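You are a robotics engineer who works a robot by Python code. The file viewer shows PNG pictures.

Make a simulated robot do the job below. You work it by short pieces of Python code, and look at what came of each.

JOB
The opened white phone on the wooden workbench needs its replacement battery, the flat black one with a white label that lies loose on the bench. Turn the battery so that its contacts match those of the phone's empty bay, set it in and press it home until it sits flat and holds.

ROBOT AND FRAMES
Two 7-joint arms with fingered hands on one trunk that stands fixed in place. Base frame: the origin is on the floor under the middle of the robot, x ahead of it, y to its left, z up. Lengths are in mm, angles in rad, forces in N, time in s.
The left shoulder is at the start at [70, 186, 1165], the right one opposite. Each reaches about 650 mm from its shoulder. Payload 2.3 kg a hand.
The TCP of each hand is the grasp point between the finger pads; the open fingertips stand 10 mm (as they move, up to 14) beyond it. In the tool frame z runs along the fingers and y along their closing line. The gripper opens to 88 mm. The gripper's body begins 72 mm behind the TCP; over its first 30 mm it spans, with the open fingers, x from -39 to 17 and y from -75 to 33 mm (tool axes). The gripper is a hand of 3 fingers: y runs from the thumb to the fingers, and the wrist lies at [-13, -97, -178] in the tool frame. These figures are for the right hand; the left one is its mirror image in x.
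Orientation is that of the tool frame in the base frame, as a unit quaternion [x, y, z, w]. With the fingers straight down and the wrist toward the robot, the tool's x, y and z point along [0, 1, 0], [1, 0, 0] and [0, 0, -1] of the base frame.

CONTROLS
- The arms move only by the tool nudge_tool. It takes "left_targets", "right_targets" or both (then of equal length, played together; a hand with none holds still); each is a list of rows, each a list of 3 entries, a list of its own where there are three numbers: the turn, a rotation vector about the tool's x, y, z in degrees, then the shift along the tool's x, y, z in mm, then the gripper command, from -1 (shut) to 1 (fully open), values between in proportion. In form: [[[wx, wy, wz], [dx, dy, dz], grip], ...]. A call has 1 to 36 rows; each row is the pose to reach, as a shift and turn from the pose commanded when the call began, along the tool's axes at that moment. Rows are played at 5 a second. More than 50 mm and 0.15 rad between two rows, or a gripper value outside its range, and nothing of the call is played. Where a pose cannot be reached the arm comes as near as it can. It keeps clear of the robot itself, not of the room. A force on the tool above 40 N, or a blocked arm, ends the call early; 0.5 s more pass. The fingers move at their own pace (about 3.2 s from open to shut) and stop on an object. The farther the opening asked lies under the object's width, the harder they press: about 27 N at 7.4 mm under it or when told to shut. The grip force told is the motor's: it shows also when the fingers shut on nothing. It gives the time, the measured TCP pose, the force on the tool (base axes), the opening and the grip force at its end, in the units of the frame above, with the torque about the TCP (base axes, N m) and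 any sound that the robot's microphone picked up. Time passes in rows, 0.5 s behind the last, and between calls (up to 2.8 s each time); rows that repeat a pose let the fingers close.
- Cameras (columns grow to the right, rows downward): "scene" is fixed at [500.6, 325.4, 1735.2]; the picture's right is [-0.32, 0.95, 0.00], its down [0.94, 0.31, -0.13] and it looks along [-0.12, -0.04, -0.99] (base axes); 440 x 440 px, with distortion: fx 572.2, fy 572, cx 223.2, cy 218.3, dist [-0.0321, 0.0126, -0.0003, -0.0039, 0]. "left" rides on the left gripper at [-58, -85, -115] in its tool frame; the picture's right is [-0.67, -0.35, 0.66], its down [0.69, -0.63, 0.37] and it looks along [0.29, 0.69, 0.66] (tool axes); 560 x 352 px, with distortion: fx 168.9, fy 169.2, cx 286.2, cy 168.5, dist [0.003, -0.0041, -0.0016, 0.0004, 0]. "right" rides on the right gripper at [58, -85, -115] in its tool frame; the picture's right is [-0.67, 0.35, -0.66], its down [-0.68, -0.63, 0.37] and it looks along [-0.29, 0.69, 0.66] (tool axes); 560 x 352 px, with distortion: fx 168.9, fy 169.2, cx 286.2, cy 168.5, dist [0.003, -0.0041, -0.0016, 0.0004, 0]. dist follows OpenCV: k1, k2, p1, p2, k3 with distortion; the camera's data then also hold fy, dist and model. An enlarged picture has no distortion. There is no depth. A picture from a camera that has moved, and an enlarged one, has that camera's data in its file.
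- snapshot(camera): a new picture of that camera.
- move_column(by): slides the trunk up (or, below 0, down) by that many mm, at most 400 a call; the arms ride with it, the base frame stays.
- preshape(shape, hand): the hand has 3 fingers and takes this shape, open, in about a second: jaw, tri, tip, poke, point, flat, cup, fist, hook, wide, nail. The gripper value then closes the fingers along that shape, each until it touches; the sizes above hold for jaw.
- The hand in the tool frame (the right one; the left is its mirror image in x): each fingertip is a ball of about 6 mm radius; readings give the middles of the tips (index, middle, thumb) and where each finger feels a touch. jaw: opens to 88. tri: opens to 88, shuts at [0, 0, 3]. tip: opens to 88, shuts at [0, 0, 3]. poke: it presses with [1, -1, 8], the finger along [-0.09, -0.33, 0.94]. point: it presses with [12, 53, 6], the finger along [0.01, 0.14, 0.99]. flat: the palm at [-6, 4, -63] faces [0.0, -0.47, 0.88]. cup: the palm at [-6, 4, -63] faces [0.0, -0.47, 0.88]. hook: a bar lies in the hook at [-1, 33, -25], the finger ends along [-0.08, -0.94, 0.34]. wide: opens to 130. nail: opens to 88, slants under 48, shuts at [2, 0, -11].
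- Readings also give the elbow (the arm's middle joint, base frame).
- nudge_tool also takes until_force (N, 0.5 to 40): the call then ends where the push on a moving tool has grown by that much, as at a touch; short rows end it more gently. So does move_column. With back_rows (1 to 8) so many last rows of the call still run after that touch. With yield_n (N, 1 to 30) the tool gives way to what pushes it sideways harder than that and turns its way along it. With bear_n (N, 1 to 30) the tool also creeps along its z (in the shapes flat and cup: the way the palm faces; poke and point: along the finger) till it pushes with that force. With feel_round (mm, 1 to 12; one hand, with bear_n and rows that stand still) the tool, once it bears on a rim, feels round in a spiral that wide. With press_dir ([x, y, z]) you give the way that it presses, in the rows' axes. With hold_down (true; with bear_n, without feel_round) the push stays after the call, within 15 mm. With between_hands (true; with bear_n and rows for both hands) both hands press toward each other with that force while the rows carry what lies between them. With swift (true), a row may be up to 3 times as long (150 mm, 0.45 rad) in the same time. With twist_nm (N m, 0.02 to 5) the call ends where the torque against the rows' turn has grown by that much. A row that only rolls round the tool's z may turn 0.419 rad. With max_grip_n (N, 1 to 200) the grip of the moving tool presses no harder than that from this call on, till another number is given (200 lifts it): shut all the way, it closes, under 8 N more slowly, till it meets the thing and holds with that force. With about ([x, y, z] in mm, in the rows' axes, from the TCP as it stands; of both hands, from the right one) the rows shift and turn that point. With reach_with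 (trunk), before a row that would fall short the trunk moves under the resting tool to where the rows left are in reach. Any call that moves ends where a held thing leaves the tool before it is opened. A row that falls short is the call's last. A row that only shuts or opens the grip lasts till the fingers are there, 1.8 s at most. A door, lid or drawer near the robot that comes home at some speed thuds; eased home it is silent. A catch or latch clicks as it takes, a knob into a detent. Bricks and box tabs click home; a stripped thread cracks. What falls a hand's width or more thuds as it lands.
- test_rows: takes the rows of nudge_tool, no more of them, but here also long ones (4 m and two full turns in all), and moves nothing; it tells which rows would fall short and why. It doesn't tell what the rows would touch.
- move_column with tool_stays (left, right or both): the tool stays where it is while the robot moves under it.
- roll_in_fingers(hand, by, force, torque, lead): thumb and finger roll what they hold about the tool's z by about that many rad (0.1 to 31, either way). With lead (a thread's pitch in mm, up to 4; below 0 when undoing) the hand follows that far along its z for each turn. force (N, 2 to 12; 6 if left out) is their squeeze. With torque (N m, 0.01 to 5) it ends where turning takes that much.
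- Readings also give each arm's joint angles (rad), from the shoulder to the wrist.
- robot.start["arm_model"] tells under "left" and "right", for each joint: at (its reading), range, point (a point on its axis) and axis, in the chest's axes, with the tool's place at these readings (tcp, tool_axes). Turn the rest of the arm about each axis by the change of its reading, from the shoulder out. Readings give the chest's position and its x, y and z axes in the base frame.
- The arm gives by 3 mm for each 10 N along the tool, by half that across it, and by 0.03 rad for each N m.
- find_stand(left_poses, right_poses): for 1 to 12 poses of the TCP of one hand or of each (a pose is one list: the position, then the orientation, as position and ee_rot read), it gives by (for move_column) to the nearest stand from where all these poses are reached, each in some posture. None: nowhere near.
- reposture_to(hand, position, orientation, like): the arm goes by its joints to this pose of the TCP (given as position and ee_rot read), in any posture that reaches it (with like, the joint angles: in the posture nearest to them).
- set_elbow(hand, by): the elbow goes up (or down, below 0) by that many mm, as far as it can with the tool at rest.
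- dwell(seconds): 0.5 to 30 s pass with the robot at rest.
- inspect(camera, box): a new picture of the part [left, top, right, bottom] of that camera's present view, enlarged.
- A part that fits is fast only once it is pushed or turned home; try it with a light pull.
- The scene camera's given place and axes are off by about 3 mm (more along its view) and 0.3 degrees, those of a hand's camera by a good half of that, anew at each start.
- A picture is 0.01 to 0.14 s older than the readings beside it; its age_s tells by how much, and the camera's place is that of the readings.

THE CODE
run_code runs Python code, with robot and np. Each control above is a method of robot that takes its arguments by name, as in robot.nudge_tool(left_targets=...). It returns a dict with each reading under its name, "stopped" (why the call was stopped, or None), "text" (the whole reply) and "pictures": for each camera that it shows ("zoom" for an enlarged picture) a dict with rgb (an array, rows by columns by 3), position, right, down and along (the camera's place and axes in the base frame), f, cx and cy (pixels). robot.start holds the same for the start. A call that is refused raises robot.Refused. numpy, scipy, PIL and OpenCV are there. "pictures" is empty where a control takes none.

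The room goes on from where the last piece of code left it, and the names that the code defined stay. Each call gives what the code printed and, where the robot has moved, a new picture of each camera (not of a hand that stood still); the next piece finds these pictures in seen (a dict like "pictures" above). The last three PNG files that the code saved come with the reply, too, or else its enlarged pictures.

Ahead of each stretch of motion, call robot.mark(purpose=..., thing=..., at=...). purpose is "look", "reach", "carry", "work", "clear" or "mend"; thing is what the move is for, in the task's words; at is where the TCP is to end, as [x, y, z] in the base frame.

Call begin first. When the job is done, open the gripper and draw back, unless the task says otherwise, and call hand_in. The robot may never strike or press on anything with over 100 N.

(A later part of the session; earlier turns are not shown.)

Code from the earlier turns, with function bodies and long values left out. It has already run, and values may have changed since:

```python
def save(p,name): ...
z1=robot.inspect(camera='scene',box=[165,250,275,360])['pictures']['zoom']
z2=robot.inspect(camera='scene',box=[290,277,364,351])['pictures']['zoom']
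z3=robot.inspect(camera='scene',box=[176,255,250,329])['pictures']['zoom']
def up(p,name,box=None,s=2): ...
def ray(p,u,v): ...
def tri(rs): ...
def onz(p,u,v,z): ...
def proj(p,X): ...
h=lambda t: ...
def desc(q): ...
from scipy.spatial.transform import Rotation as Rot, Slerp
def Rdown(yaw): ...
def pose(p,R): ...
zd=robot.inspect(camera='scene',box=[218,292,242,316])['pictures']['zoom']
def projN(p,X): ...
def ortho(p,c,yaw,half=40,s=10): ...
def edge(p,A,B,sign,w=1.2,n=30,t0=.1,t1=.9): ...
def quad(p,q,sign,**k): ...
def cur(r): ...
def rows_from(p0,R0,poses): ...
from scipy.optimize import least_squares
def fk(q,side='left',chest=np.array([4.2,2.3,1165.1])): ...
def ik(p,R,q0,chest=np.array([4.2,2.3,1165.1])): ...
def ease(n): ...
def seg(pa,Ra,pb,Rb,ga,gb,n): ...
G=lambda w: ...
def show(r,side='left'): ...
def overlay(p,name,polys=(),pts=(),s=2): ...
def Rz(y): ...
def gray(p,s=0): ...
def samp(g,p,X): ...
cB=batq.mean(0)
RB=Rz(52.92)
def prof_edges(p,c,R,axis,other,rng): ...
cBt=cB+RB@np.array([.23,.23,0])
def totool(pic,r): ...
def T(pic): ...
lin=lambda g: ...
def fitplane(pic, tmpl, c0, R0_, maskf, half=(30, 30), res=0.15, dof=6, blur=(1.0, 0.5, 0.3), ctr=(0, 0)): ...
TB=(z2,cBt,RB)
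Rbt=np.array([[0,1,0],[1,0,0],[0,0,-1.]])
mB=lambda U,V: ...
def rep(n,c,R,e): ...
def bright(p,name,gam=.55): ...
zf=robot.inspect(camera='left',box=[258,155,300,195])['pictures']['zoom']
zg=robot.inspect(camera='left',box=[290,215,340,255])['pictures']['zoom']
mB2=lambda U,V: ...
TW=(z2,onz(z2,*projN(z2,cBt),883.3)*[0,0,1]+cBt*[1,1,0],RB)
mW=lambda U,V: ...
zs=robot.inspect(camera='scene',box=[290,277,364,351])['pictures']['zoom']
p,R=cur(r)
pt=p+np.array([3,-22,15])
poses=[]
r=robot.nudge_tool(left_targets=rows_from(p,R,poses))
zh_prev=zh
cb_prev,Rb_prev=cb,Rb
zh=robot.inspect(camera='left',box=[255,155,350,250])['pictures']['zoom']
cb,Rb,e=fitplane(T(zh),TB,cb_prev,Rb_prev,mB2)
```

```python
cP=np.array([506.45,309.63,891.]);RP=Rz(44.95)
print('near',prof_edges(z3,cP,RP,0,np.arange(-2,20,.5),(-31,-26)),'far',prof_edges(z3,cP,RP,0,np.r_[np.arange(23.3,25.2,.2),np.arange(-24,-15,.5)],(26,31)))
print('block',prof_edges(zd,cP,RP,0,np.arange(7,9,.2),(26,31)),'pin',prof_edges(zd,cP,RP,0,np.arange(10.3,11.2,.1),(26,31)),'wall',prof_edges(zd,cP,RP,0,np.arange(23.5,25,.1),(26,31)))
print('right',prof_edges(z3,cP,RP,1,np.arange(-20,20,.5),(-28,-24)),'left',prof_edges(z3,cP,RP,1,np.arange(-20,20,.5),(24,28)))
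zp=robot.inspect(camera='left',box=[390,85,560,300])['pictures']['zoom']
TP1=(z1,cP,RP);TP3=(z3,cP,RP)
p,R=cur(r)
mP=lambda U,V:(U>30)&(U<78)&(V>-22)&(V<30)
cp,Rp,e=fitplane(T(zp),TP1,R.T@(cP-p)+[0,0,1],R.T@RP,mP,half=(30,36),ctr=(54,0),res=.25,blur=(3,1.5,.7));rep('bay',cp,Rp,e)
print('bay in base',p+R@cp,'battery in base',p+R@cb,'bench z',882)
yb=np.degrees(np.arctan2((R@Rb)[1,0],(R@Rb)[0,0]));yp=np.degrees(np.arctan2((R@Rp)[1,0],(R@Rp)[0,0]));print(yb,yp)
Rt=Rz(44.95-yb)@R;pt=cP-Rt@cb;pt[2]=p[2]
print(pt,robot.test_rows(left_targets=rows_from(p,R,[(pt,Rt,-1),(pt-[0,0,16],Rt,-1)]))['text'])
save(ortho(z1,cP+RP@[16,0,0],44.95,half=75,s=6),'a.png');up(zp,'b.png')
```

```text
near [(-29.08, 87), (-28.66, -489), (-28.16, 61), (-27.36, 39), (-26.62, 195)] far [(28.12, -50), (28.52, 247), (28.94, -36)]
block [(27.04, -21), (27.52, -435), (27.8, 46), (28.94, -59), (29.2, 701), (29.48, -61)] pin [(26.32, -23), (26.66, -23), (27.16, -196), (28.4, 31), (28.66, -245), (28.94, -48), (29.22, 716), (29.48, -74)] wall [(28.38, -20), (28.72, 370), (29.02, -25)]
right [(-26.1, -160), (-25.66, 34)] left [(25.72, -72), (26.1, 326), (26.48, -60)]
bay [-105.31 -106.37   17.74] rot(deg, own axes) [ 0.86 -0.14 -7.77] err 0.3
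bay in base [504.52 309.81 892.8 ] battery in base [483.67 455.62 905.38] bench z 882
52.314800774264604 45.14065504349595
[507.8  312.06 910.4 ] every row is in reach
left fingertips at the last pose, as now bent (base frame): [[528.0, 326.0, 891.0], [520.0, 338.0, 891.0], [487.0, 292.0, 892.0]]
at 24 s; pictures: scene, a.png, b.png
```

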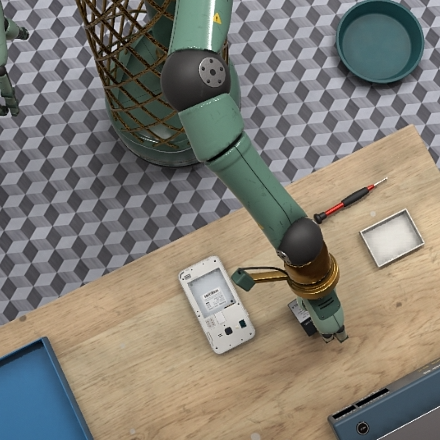

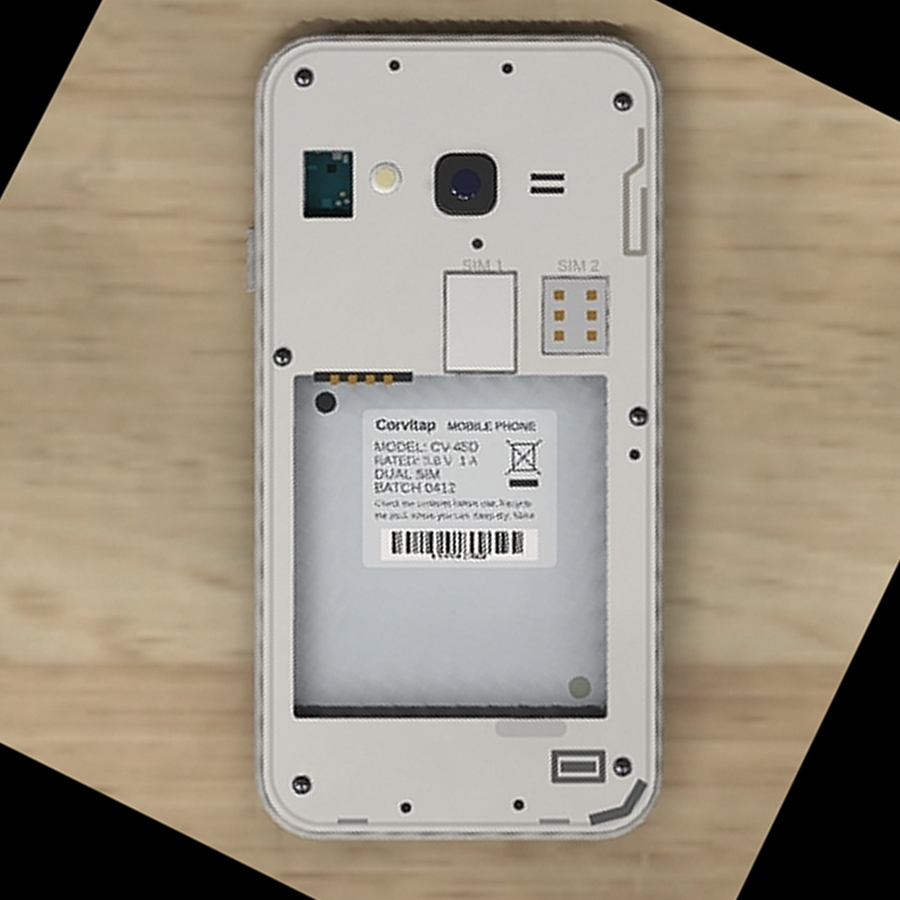

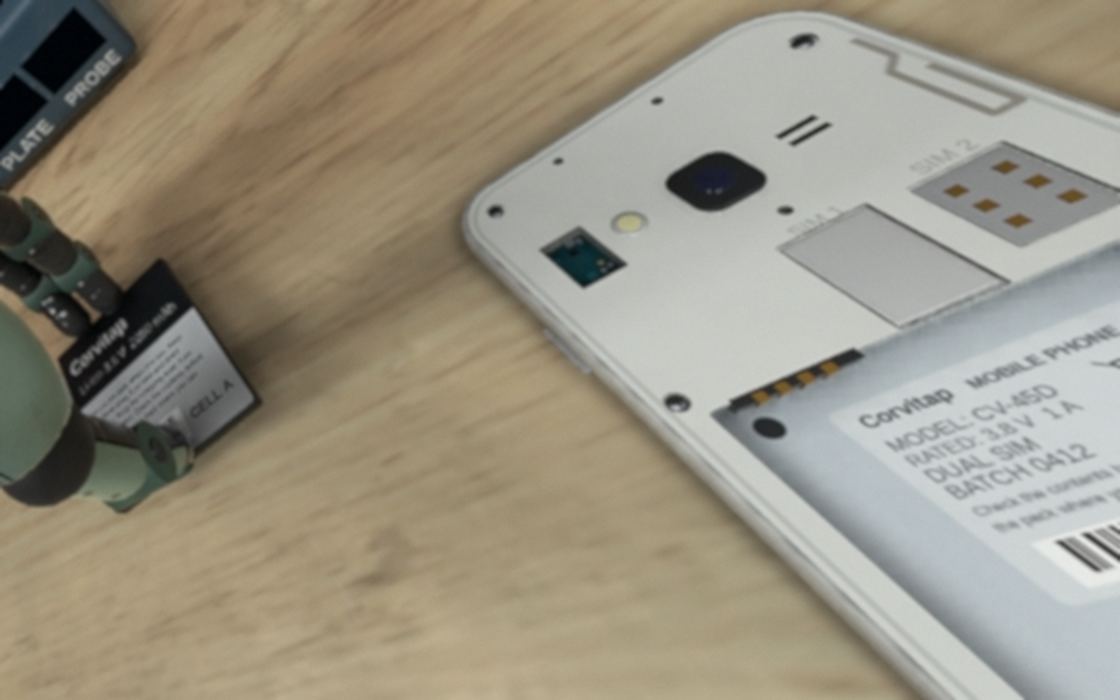

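```python
Rt=Rz(-7.3)@R
bt=p+R@cb+np.array([20.7,-145.7,0]);pt=bt-Rt@cb
n=15;poses=seg(p,R,pt,Rt,-1,-1,n)
poses=[(q+np.array([0,0,2.5*np.sin(np.pi*(i+1)/n)-3*((i+1)/n)**5]),Q,g) for i,(q,Q,g) in enumerate(poses)]
robot.mark(purpose='carry',thing='replacement battery',at=poses[-1][0].tolist())
r=robot.nudge_tool(left_targets=rows_from(p,R,poses));show(r)
zh=robot.inspect(camera='left',box=[255,155,350,250])['pictures']['zoom']
zw=robot.inspect(camera='left',box=[240,120,390,280])['pictures']['zoom']
zs=robot.inspect(camera='scene',box=[176,255,250,329])['pictures']['zoom']
zq=robot.inspect(camera='right',box=[155,15,215,75])['pictures']['zoom']
cb,Rb,e=fitplane(T(zh),TB,cb,Rb,mB2);rep('battery',cb,Rb,e)
up(zw,'a.png');up(zs,'b.png');up(zq,'c.png')
```

```text
clock: 28.3
left_position: [506.0, 312.5, 907.8]
left_ee_rot: [0.378, 0.926, -0.001, 0.0]
left_contact_force: [-0.1, 0.8, -0.4]
left_ft_torque: [0.01, 0.0, -0.02]
left_gripper_width: 40.7
left_grip_force: 6.0
left_shape: jaw
left_fingertips: [[-4.8, 24.6, 3.0], [8.6, 27.0, 2.9], [0.1, -28.5, 2.3]]
left_touch: [[-7.9, 26.4, 9.3], [13.2, 27.4, 11.0], [5.0, -28.9, 9.6]]
left_joint angles: [1.747, -0.361, -0.911, 1.393, -1.726, 0.386, 2.927]
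left_elbow: [288.8, 120.8, 1190.2]
left joints allow a turn about the tool's z of: [0.0, 0.0]
trunk travel left (down, up): [-723.0, 117.0]
chest position: [5.0, 0.2, 1165.7]
chest axes: [[1.0, 0.0, -0.0053], [0.0, 1.0, -0.0006], [0.0053, 0.0006, 1.0]]
yaw 45.59 z [-0.0008, -0.0019, -1.0] tips [[526.6, 326.7, 904.8], [518.7, 337.8, 904.8], [486.0, 292.2, 905.6]]
battery [-0.78 -2.71  4.95] rot(deg, own axes) [-0.91  0.25 -0.68] err 0.147
at 28 s; pictures: scene, left, a.png, b.png, c.png
```

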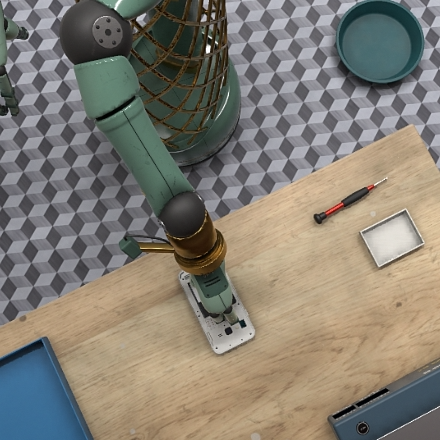

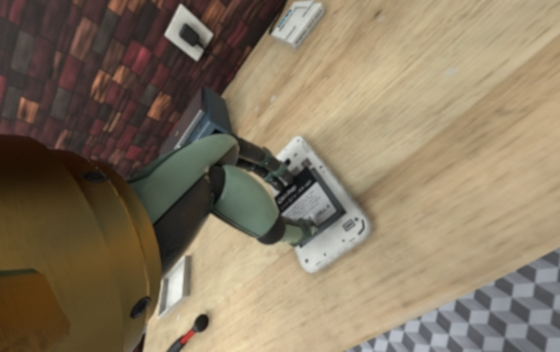

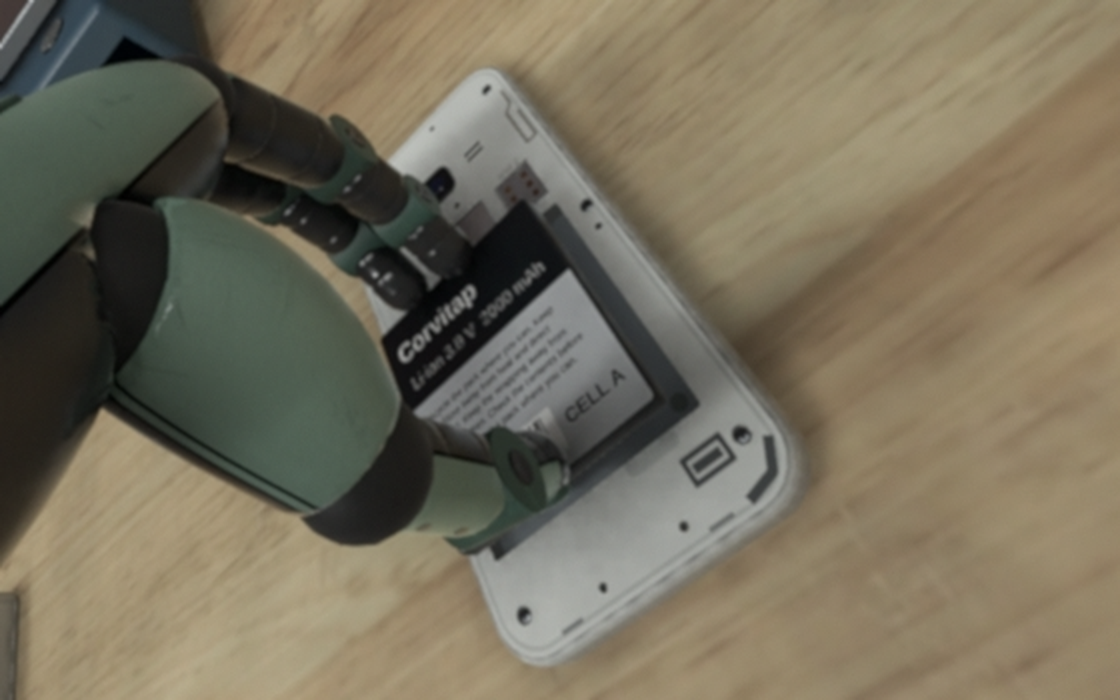

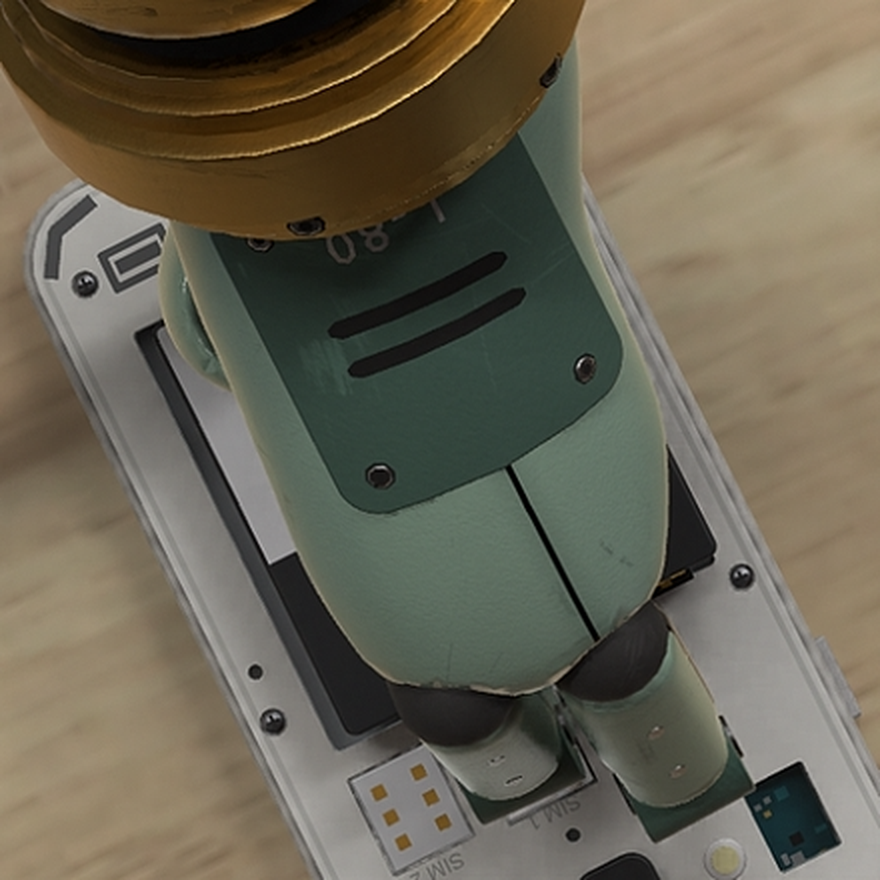

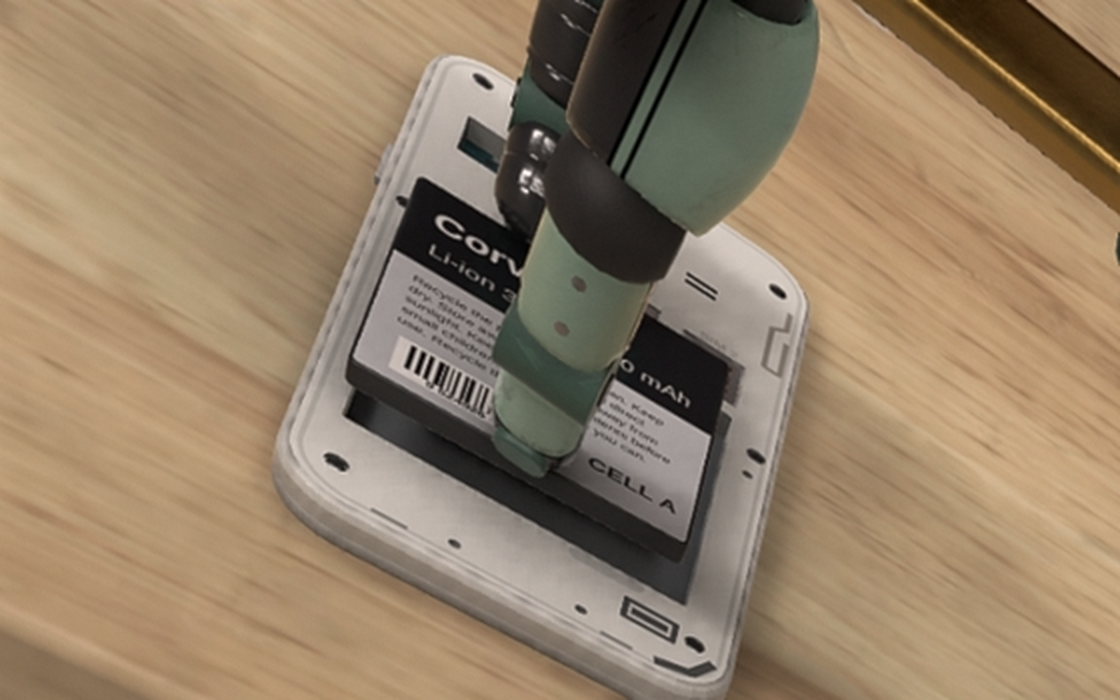

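```python
def rel(c,Rr_,c0=cP,R0_=RP): return (R0_.T@(c-c0)).round(2),np.degrees(Rot.from_matrix(R0_.T@Rr_).as_rotvec()).round(2)
# left camera: phone pose
mPL=lambda U,V:((U<-30)&(U>-46)&(abs(V)<28))|((U>-30)&(U<78)&(V<-27)&(V>-32.5))|((U>50)&(U<80)&(V<-10)&(V>-30))
cp,Rp,e=fitplane(T(zw),TP1,np.array([-1.8,-2.2,14.5]),Rbt@Rz(-.6),mPL,half=(68,36),ctr=(17,0),res=.25,blur=(2,1,.6));rep('bay',cp,Rp,e)
print('left cam: battery rel bay',rel(cb,Rb,cp,Rp))
cq,Rq,e=fitplane(zq,TP1,cP,RP,lambda U,V:((U<-30)&(U>-46)&(abs(V)<28))|((U>-30)&(U<78)&(V<-27)&(V>-32.5)),half=(68,36),ctr=(17,0),res=.25,blur=(3,2,1,.6),dof=4);print(rel(cq,Rq),e)
cq2,Rq2,e=fitplane(zq,TB,cq+Rq@[-.5,1,9.5],Rq,lambda U,V:(U>-27)&(U<22)&(abs(V)<24.8)&(abs(V)>14),blur=(2,1,.6),dof=3);print('right cam at h=9.5',rel(cq2,Rq2,cq,Rq),e,'cam',rel(zq['position'],Rq,cq,Rq)[0])
c9=cP+[0,0,9.5]
for u0 in (-22,-10,0,12,22): print('right',u0,prof_edges(zs,c9,RP,1,np.arange(u0-3,u0+3,.3),(-27,-22)))
print('left',prof_edges(zs,c9,RP,1,np.arange(19,25,.3),(24,28)))
print('mid',prof_edges(zs,c9,RP,0,np.arange(-22.8,-20.5,.2),(2,7)),'near',prof_edges(zs,c9,RP,0,np.arange(-22.8,-22,.2),(-30,-26)))
o=ortho(zs,c9,44.95);save((255*(o/255.)**.6).astype(np.uint8),'a.png')
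```

```text
bay [ 9.5   7.81 40.42] rot(deg, own axes) [-11.35 -14.79 -10.56] err 0.314
left cam: battery rel bay (array([  1.17, -18.1 ,  33.85]), array([10.34, 15.02, 10.02]))
(array([-29.88,   4.67,  20.04]), array([0.  , 0.  , 4.68])) 0.47555808657729237
right cam at h=9.5 (array([-0.59, -1.66,  9.5 ]), array([ 0.  ,  0.  , -4.77])) 0.4795694876845715 cam [-363.31   25.42  261.96]
right -22 [(-25.58, -175), (-25.2, 35), (-23.96, 26), (-23.54, -135), (-23.12, 385), (-22.76, -86)]
right -10 [(-26.16, 29), (-25.68, -183), (-25.16, 33), (-23.98, 21), (-23.54, -157), (-23.1, 442), (-22.68, -79)]
right 0 [(-25.7, -161), (-25.2, 29), (-23.96, 35), (-23.52, -191), (-23.08, 536), (-22.72, -123)]
right 12 [(-25.72, -162), (-25.2, 25), (-23.96, 30), (-23.56, -139), (-23.2, 42)]
right 22 [(-26.2, 33), (-25.76, -178), (-25.24, 24), (-23.94, 39), (-23.56, -162), (-23.2, 55)]
left [(26.3, 89), (26.58, -147), (26.92, 489), (27.26, -134), (27.54, 24)]
mid [(3.92, 86), (4.32, -447), (4.72, 73)] near [(-28.7, 30), (-28.24, -300), (-27.84, 44), (-27.64, -20), (-27.28, 247), (-26.88, -31)]
at 28 s; pictures: a.png
```

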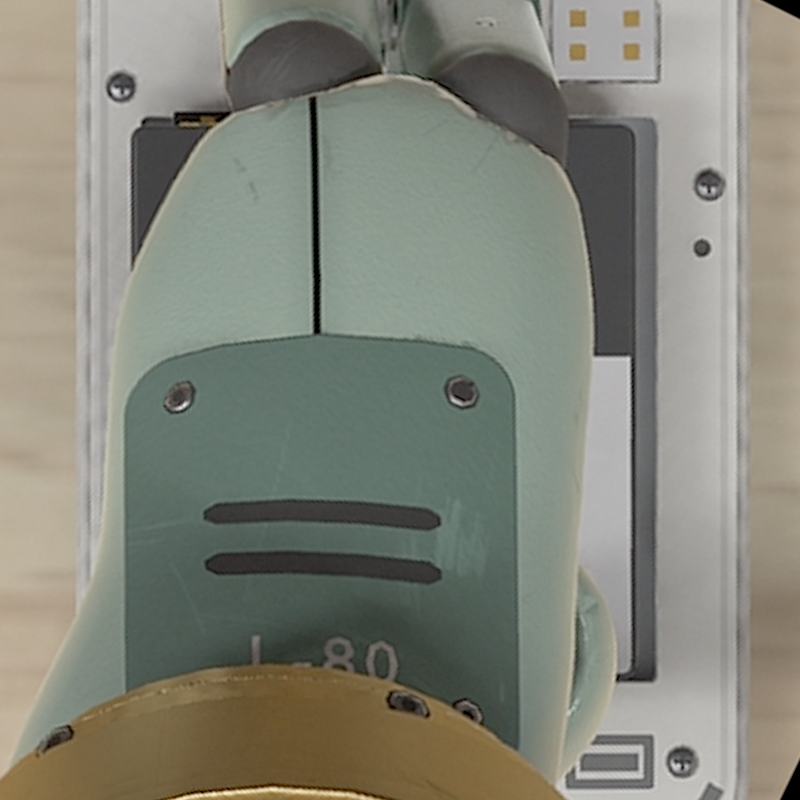

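```python
uv=lambda x,y:[16-(y-449.5)/6,-(x-449.5)/6,0]
PP=np.array([uv(*t) for t in [(301,784),(622,766),(638,416),(623,101),(406,807),(519,804),(635,454),(304,77),(507,68),(477,243),(394,65)]])
def blob(pic,c,R,X,rad=1.7):
    g=np.arange(-rad,rad+.01,.1);X=np.array(X,float)
    for _ in range(4):
        U,V=np.meshgrid(g,g,indexing='ij');s=samp(gray(pic),pic,c+(X+np.stack([U,V,0*U],-1))@R.T)
        w=np.clip((np.percentile(s,75)+s.min())/2-s,0,None)*(U*U+V*V<rad*rad)
        X=X+[(w*U).sum()/w.sum(),(w*V).sum()/w.sum(),0]
    return X
for i in (4,5,6): PP[i]=blob(z3,cP,RP,PP[i])
for i in (8,9,10): PP[i]=blob(z1,cP,RP,PP[i])
def pnp(pic,X,m,c0,R0_,dof=6,w=None):
    def P(x): return c0+x[:3],R0_@Rot.from_rotvec(x[3:] if dof==6 else [0,0,x[3]]).as_matrix()
    w=np.ones(len(X)) if w is None else np.array(w)
    s=least_squares(lambda x:((projN(pic,P(x)[0]+X@P(x)[1].T)-m)*w[:,None]).ravel(),np.zeros(dof));return (*P(s.x),np.sqrt((s.fun**2).mean()))
def phone(pic,ids,m,c0,R0_,dots,dof=6):
    m=np.array([h(t) for t in m]);c,Rr_,e=pnp(pic,PP[ids],m,c0,R0_,dof)
    m2=np.array([projN(pic,c+Rr_@blob(pic,c,Rr_,PP[i])) for i in dots])
    return pnp(pic,PP[ids+dots],np.vstack([m,m2]),c,Rr_,dof,[.4]*len(ids)+[1]*len(dots))
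cp,Rp,e=phone(T(zw),list(range(7)),[(524,615),(741,434),(587,205),(486,90),(603,587),(683,526),(598,226)],np.array([-1.8,-2.2,14.5]),Rbt,[4,5,6,8,9]);rep('bay',cp,Rp,e)
print('left cam: battery rel bay',rel(cb,Rb,cp,Rp))
cq,Rq,e=phone(zq,list(range(8)),[(336,461),(695,644),(756,456),(777,291),(454,543),(581,609),(747,474),(482,80)],cP,RP,[4,5,6],4);print(rel(cq,Rq),e)
mBR=lambda U,V:(U>-27)&(U<22)&(abs(V)<24.8)&(abs(V)>14)
cq2,Rq2,e=fitplane(zq,TB,cq+Rq@[-.1,1.7,9.5],Rq,mBR,blur=(1.5,1,.6),dof=3);print('right cam at h=9.5',rel(cq2,Rq2,cq,Rq),e,'cam',rel(zq['position'],Rq,cq,Rq)[0])
BAY=np.array([[-28.66,-26.1,0],[-28.66,26.1,0],[28.7,26.1,0],[28.7,-26.1,0]]);BAT=np.array([[-27.7,-25.2,0],[-27.7,25.2,0],[27.6,25.2,0],[27.6,-25.2,0]])
overlay(zq,'a.png',[(cq+BAY@Rq.T,(255,0,0)),(cq2+BAT@Rq2.T,(0,255,0)),(cq2+(BAT-[0,0,4.7])@Rq2.T,(0,255,255))])
overlay(T(zh),'b.png',[(cp+BAY@Rp.T,(255,0,0)),(cb+BAT@Rb.T,(0,255,0)),(cb+(BAT-[0,0,4.7])@Rb.T,(0,255,255))])
```

```text
bay [-2.63 -2.83 14.79] rot(deg, own axes) [ 0.32 -0.17 -0.79] err 0.079
left cam: battery rel bay (array([0.12, 1.91, 9.83]), array([-1.23,  0.41,  0.1 ]))
(array([-6.75,  0.14,  2.99]), array([0.  , 0.  , 0.09])) 0.11067831856523977
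right cam at h=9.5 (array([0.68, 2.03, 9.5 ]), array([0.  , 0.  , 1.07])) 0.16993320374335769 cam [-387.3     0.82  279.01]
at 28 s; pictures: a.png, b.png
```

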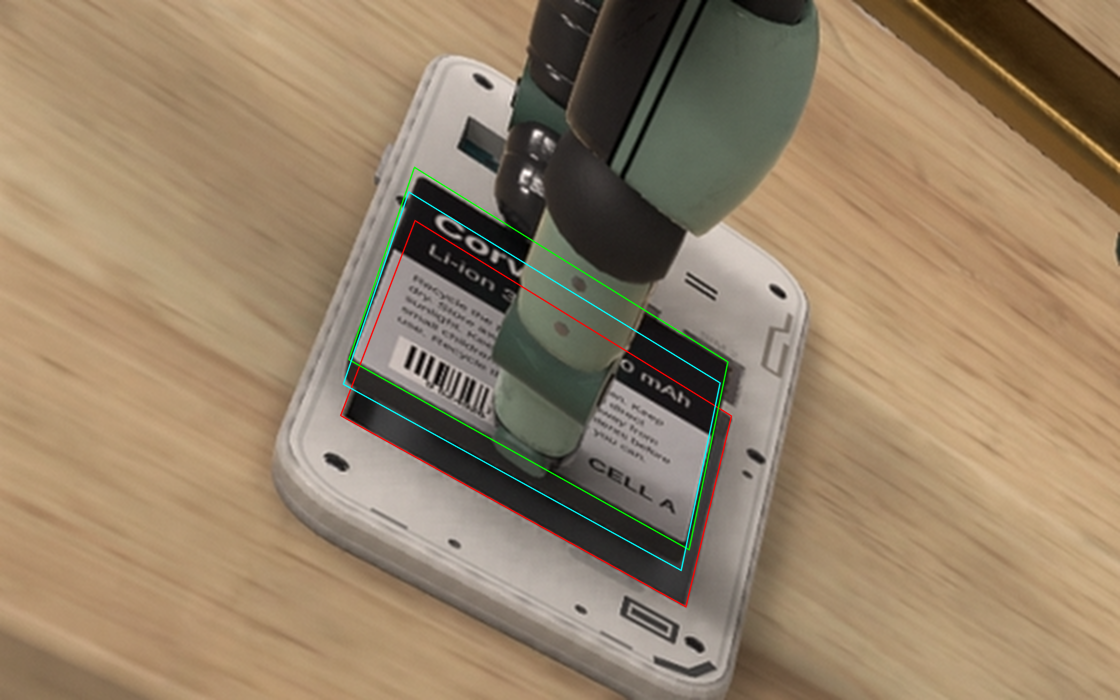

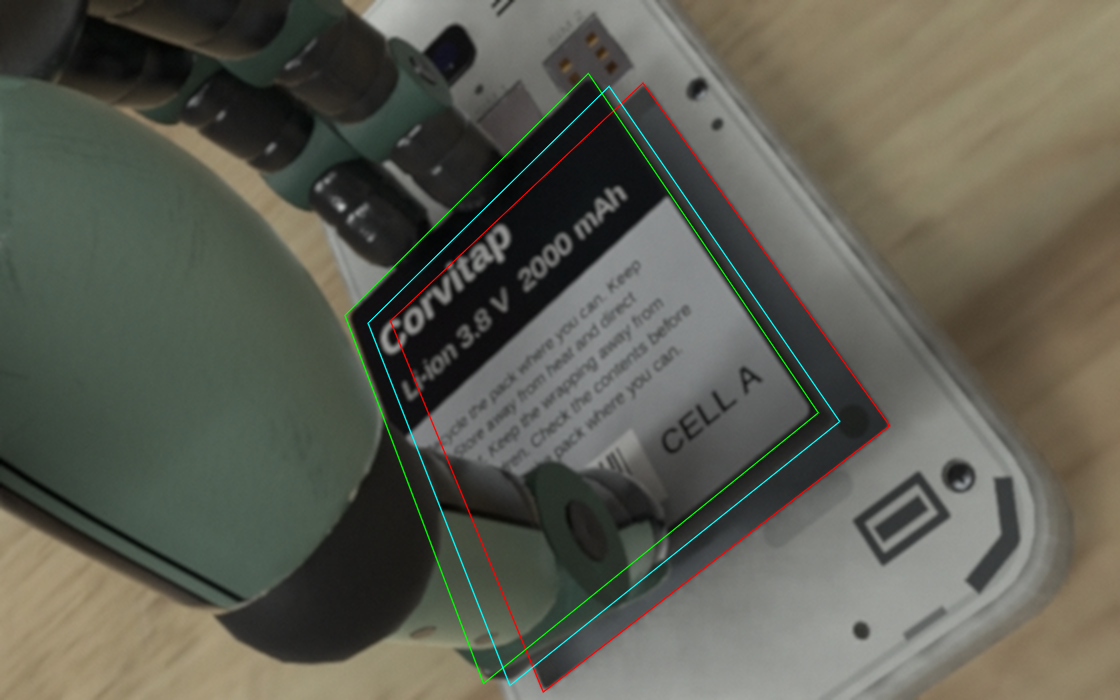

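```python
def small(d,rv,n,g=-1,about=np.array([0,-1,8.5])):
    # d, rv in the bay's axes (as seen in the tool frame), about the battery's middle
    A=Rbt@Rz(-.7);rows=[]
    for s in ease(n):
        w=A@np.array(rv,float)*s;Q=Rot.from_rotvec(np.radians(w)).as_matrix()
        rows.append([w.tolist(),(A@np.array(d,float)*s+about-Q@about).tolist(),g])
    return rows
def check(hh):
    global zh,zw,zs,zq,cb,Rb,cp,Rp
    zh=robot.inspect(camera='left',box=[255,155,350,250])['pictures']['zoom']
    zw=robot.inspect(camera='left',box=[240,120,390,280])['pictures']['zoom']
    zs=robot.inspect(camera='scene',box=[176,255,250,329])['pictures']['zoom']
    zq=robot.inspect(camera='right',box=[155,15,215,75])['pictures']['zoom']
    c9=cP+[0,0,hh]
    for u0 in (-22,0,22): print('right',u0,prof_edges(zs,c9,RP,1,np.arange(u0-3,u0+3,.3),(-27,-22)))
    print('left',prof_edges(zs,c9,RP,1,np.arange(19,25,.3),(24,28)))
    print('mid',prof_edges(zs,c9,RP,0,np.arange(-24,-22,.2),(2,7)),'near',prof_edges(zs,c9,RP,0,np.arange(-24.2,-23.6,.2),(-30,-26)))
    print('phone dot',(blob(zs,cP,RP,PP[6])-PP[6]).round(2))
    o=ortho(zs,c9,44.95);save((255*(o/255.)**.6).astype(np.uint8),'a.png');up(zh,'b.png');up(zq,'c.png')
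robot.mark(purpose='carry',thing='replacement battery',at=[507,311,899])
r=robot.nudge_tool(left_targets=small([-.4,-1.72,-3.8],[1.0,-.2,0],4));show(r)
check(5.9)
```

```text
clock: 29.4
left_position: [504.8, 308.6, 903.9]
left_ee_rot: [0.377, 0.926, 0.005, -0.007]
left_contact_force: [0.3, -0.4, -1.6]
left_ft_torque: [0.05, -0.02, 0.01]
left_gripper_width: 40.7
left_grip_force: 6.2
left_shape: jaw
left_fingertips: [[-4.8, 24.6, 3.0], [8.6, 27.0, 2.9], [0.1, -28.5, 2.3]]
left_touch: [[-8.0, 25.8, 9.8], [12.6, 27.7, 9.5], [5.0, -28.2, 8.9]]
left_joint angles: [1.719, -0.386, -0.941, 1.379, -1.759, 0.393, 2.99]
left_elbow: [289.9, 117.6, 1183.8]
left joints allow a turn about the tool's z of: [0.0, 0.0]
trunk travel left (down, up): [-723.0, 117.0]
chest position: [5.1, 0.2, 1165.7]
chest axes: [[1.0, 0.0, -0.0053], [0.0, 1.0, -0.0006], [0.0053, 0.0006, 1.0]]
yaw 45.69 z [-0.0092, 0.0145, -0.9999] tips [[525.4, 322.9, 900.9], [517.5, 334.0, 901.3], [484.8, 288.3, 901.5]]
right -22 [(-26.32, 21), (-25.86, -179), (-25.32, -74), (-24.96, 401), (-24.6, -103), (-23.72, -20), (-22.14, -48)]
right 0 [(-26.36, 23), (-25.92, -214), (-25.54, 25), (-25.28, -115), (-24.9, 471), (-24.52, -94), (-22.78, -92), (-22.04, -25)]
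right 22 [(-26.38, 42), (-25.94, -250), (-25.48, 35), (-25.2, -25), (-24.92, 20)]
left [(24.5, 79), (24.82, -46), (25.2, -62), (25.66, -80), (26.0, 492), (26.34, -105), (26.62, 24)]
mid [(2.48, 54), (2.86, -258), (3.26, 41), (5.68, -20)] near [(-29.78, -26)]
phone dot [-0.    0.01  0.  ]
at 29 s; pictures: scene, left, a.png, b.png, c.png
```

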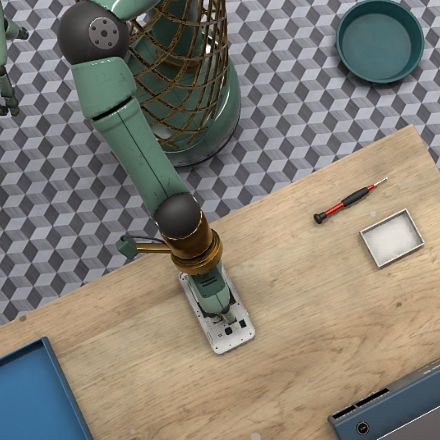

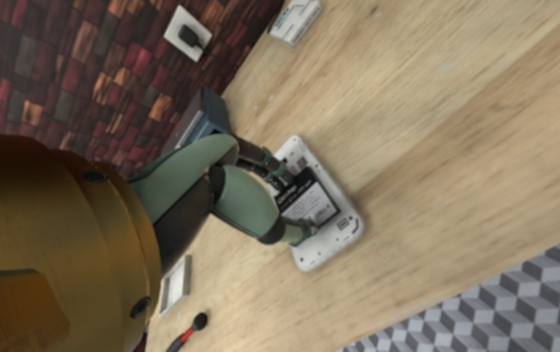

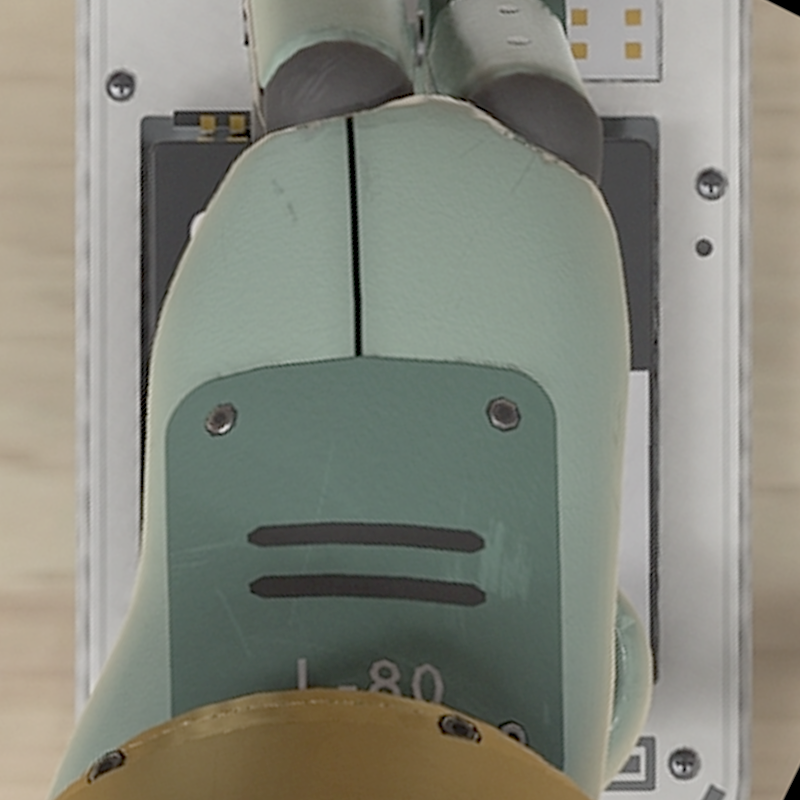

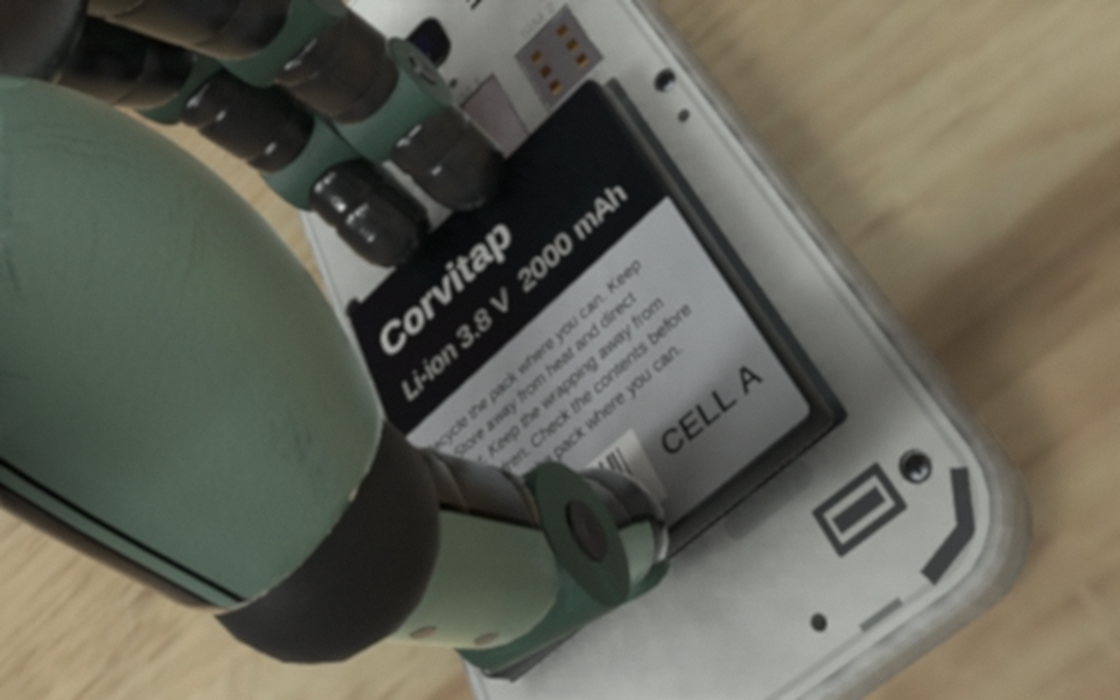

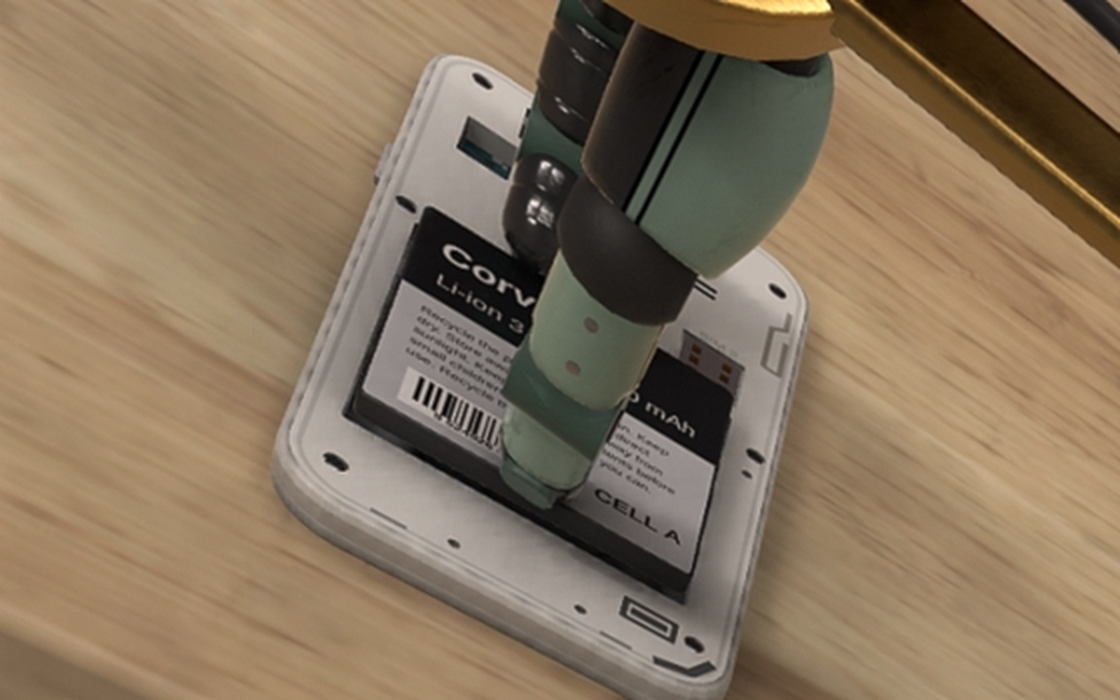

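```python
print(robot.test_rows(left_targets=small([1.1,.1,-5],[-.4,0,0],3))['text'])
r=robot.nudge_tool(left_targets=small([1.1,.1,-.4],[-.4,0,0],2));show(r)
check(5.5)
```

```text
every row is in reach
left fingertips at the last pose, as now bent (base frame): [[527.0, 325.0, 895.0], [520.0, 337.0, 895.0], [487.0, 291.0, 896.0]]
clock: 30.1
left_position: [506.5, 310.3, 903.1]
left_ee_rot: [0.377, 0.926, 0.005, -0.007]
left_contact_force: [-0.1, 0.4, -0.3]
left_ft_torque: [0.02, 0.03, 0.02]
left_gripper_width: 40.7
left_grip_force: 6.1
left_shape: jaw
left_fingertips: [[-4.8, 24.6, 3.0], [8.6, 27.0, 2.9], [0.1, -28.5, 2.3]]
left_touch: [[-7.8, 25.8, 9.2], [13.5, 26.7, 10.4], [5.5, -28.5, 9.2]]
left_joint angles: [1.716, -0.38, -0.942, 1.372, -1.761, 0.394, 2.991]
left_elbow: [290.6, 118.1, 1182.9]
left joints allow a turn about the tool's z of: [0.0, 0.0]
trunk travel left (down, up): [-723.0, 117.0]
chest position: [5.1, 0.2, 1165.7]
chest axes: [[1.0, 0.0, -0.0053], [0.0, 1.0, -0.0006], [0.0053, 0.0006, 1.0]]
yaw 45.69 z [-0.0092, 0.0145, -0.9999] tips [[527.1, 324.6, 900.1], [519.2, 335.7, 900.5], [486.5, 290.0, 900.7]]
right -22 [(-25.86, -176), (-25.48, 43), (-25.24, -90), (-24.88, 386), (-24.5, -91), (-23.94, -23), (-23.36, -26), (-22.58, -21), (-22.3, 38)]
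right 0 [(-26.4, 28), (-25.94, -219), (-25.46, 54), (-25.14, -122), (-24.76, 501), (-24.38, -108), (-22.44, -100)]
right 22 [(-26.4, 42), (-25.96, -229), (-25.46, 38), (-25.14, -52), (-24.82, 28)]
left [(24.66, 83), (24.98, -59), (25.62, -76), (26.0, 473), (26.36, -99), (26.62, 25)]
mid [(3.56, 70), (3.96, -301), (4.36, 42)] near []
phone dot [-0.    0.01  0.  ]
at 30 s; pictures: scene, a.png, b.png, c.png
```

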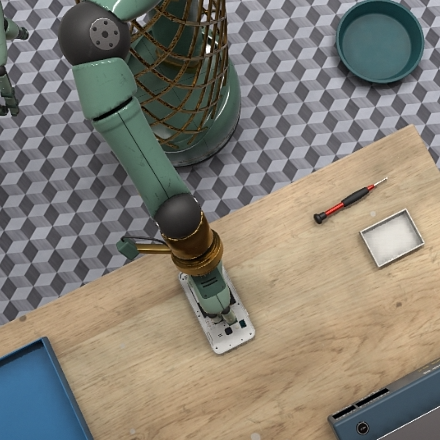

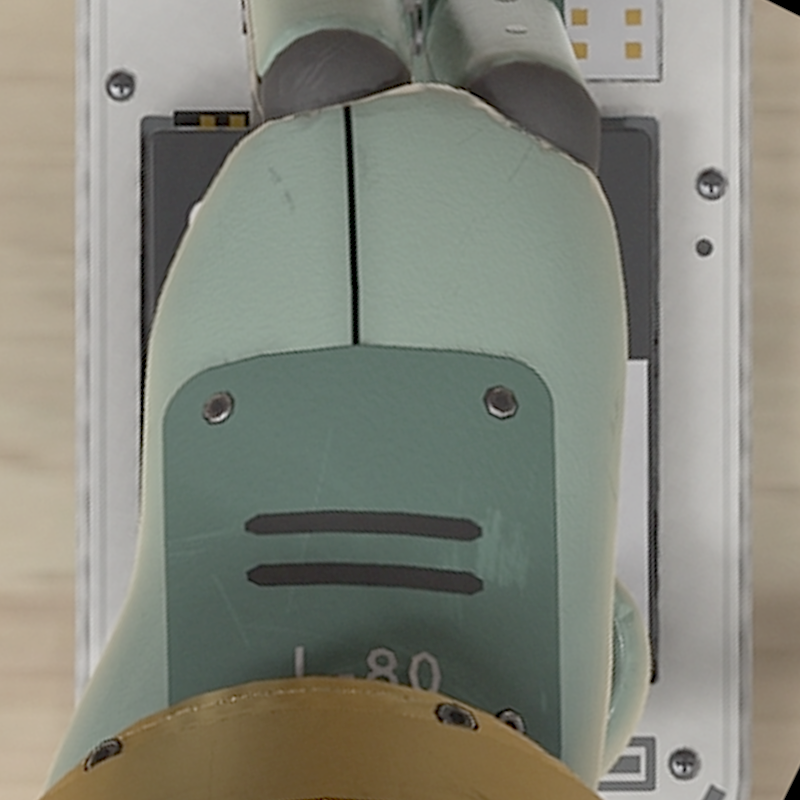

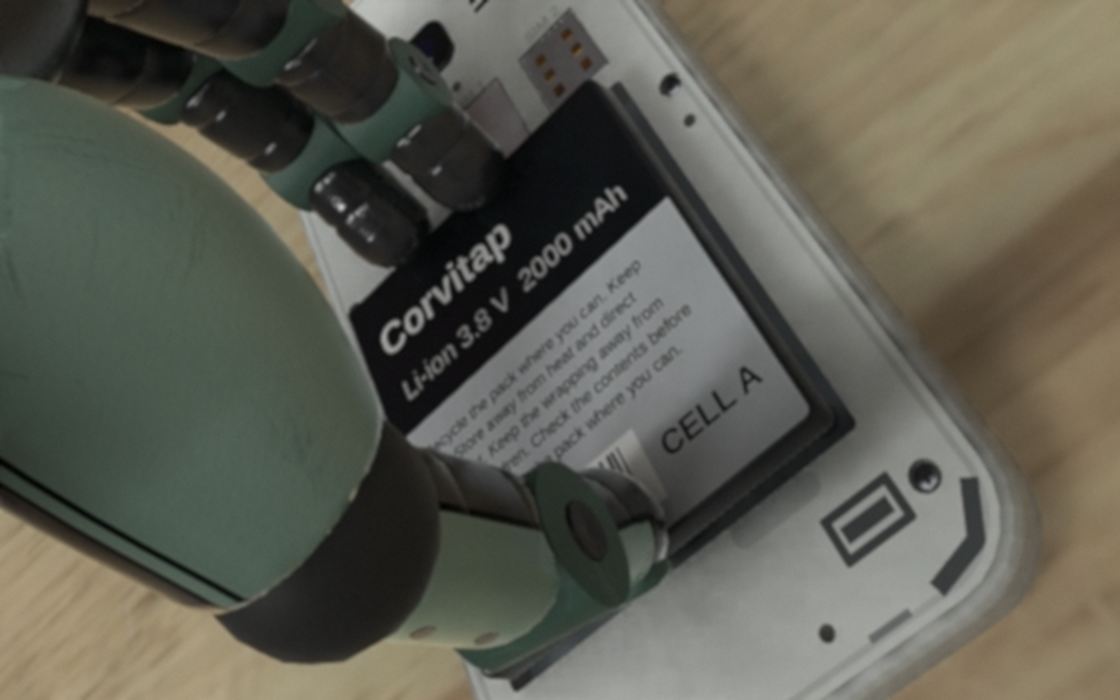

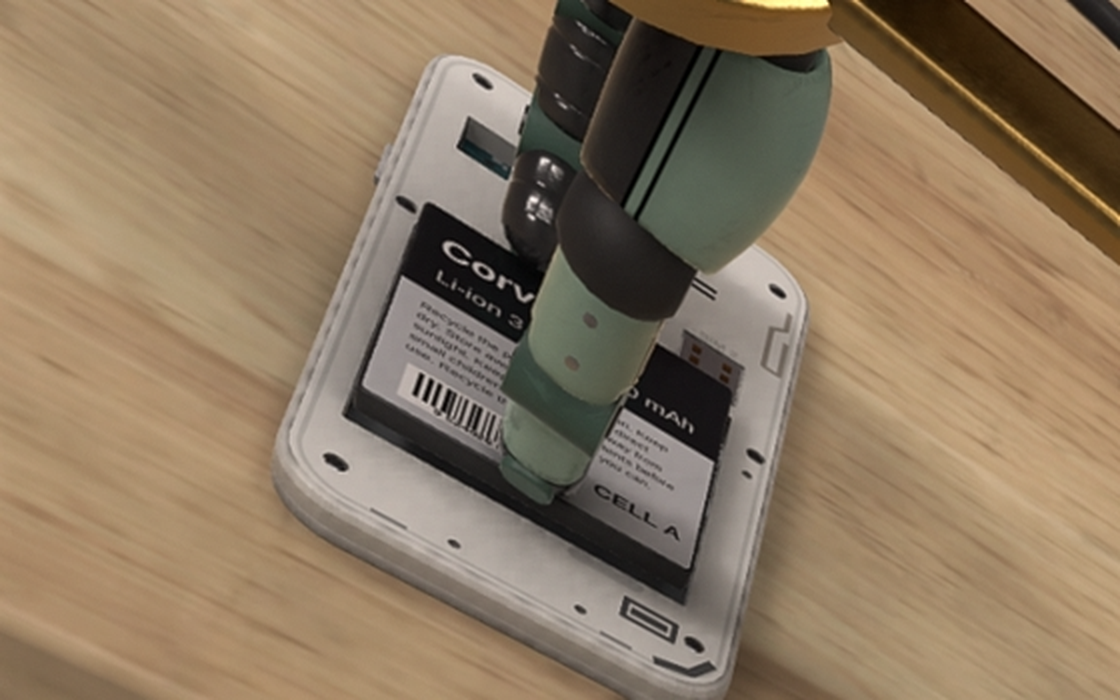

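```python
robot.mark(purpose='carry',thing='replacement battery',at=[506.5,310.3,898.5])
r=robot.nudge_tool(left_targets=[[[0,0,0],[-.017*d,0,float(d)],-1] for d in np.arange(.6,6.7,.6)],until_force=2.5);show(r)
check(2)
cb,Rb,e=fitplane(T(zh),TB,cb,Rb,mB2);rep('battery',cb,Rb,e)
```

```text
clock: 32.6
left_position: [505.5, 311.3, 897.4]
left_ee_rot: [0.376, 0.927, 0.002, -0.005]
left_contact_force: [-0.4, -0.6, 1.4]
left_ft_torque: [-0.02, -0.04, 0.02]
left_gripper_width: 40.7
left_grip_force: 5.9
left_shape: jaw
left_fingertips: [[-4.8, 24.6, 3.0], [8.8, 27.1, 2.2], [0.1, -28.5, 2.3]]
left_touch: [[-8.2, 26.2, 9.8], [12.3, 27.1, 10.4], [4.0, -29.4, 8.7]]
left_joint angles: [1.7, -0.365, -0.937, 1.353, -1.752, 0.387, 2.988]
left_elbow: [291.1, 122.4, 1181.0]
left joints allow a turn about the tool's z of: [0.0, 0.0]
trunk travel left (down, up): [-723.0, 117.0]
chest position: [4.5, -0.1, 1165.8]
chest axes: [[1.0, 0.0, -0.0048], [0.0, 1.0, -0.0003], [0.0048, 0.0003, 1.0]]
yaw 45.84 z [-0.0078, 0.0075, -0.9999] tips [[526.1, 325.6, 894.3], [518.0, 336.9, 895.3], [485.6, 290.9, 895.1]]
right -22 [(-26.52, 59), (-26.12, -315), (-25.46, 114), (-25.14, -103), (-24.8, 385), (-24.46, -59), (-24.24, 28), (-23.94, -35), (-23.58, -20)]
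right 0 [(-26.58, 70), (-26.16, -398), (-25.48, 52), (-25.12, -144), (-24.74, 493), (-24.36, -105)]
right 22 [(-26.9, -22), (-26.6, 85), (-26.18, -425), (-25.76, 46), (-25.16, -72), (-24.8, 32)]
left [(24.56, 72), (24.88, -59), (25.36, -61), (25.66, -76), (26.04, 606), (26.4, -149), (26.66, 36)]
mid [(4.04, 92), (4.44, -441), (4.84, 71)] near [(-28.94, 60), (-28.6, -81), (-28.16, 57), (-27.64, -36), (-27.36, 32), (-26.54, -31)]
phone dot [ 0.03 -0.02  0.  ]
battery [-0.76 -2.85  4.94] rot(deg, own axes) [-0.89  0.23 -0.72] err 0.148
at 33 s; pictures: scene, left, a.png, b.png, c.png
```

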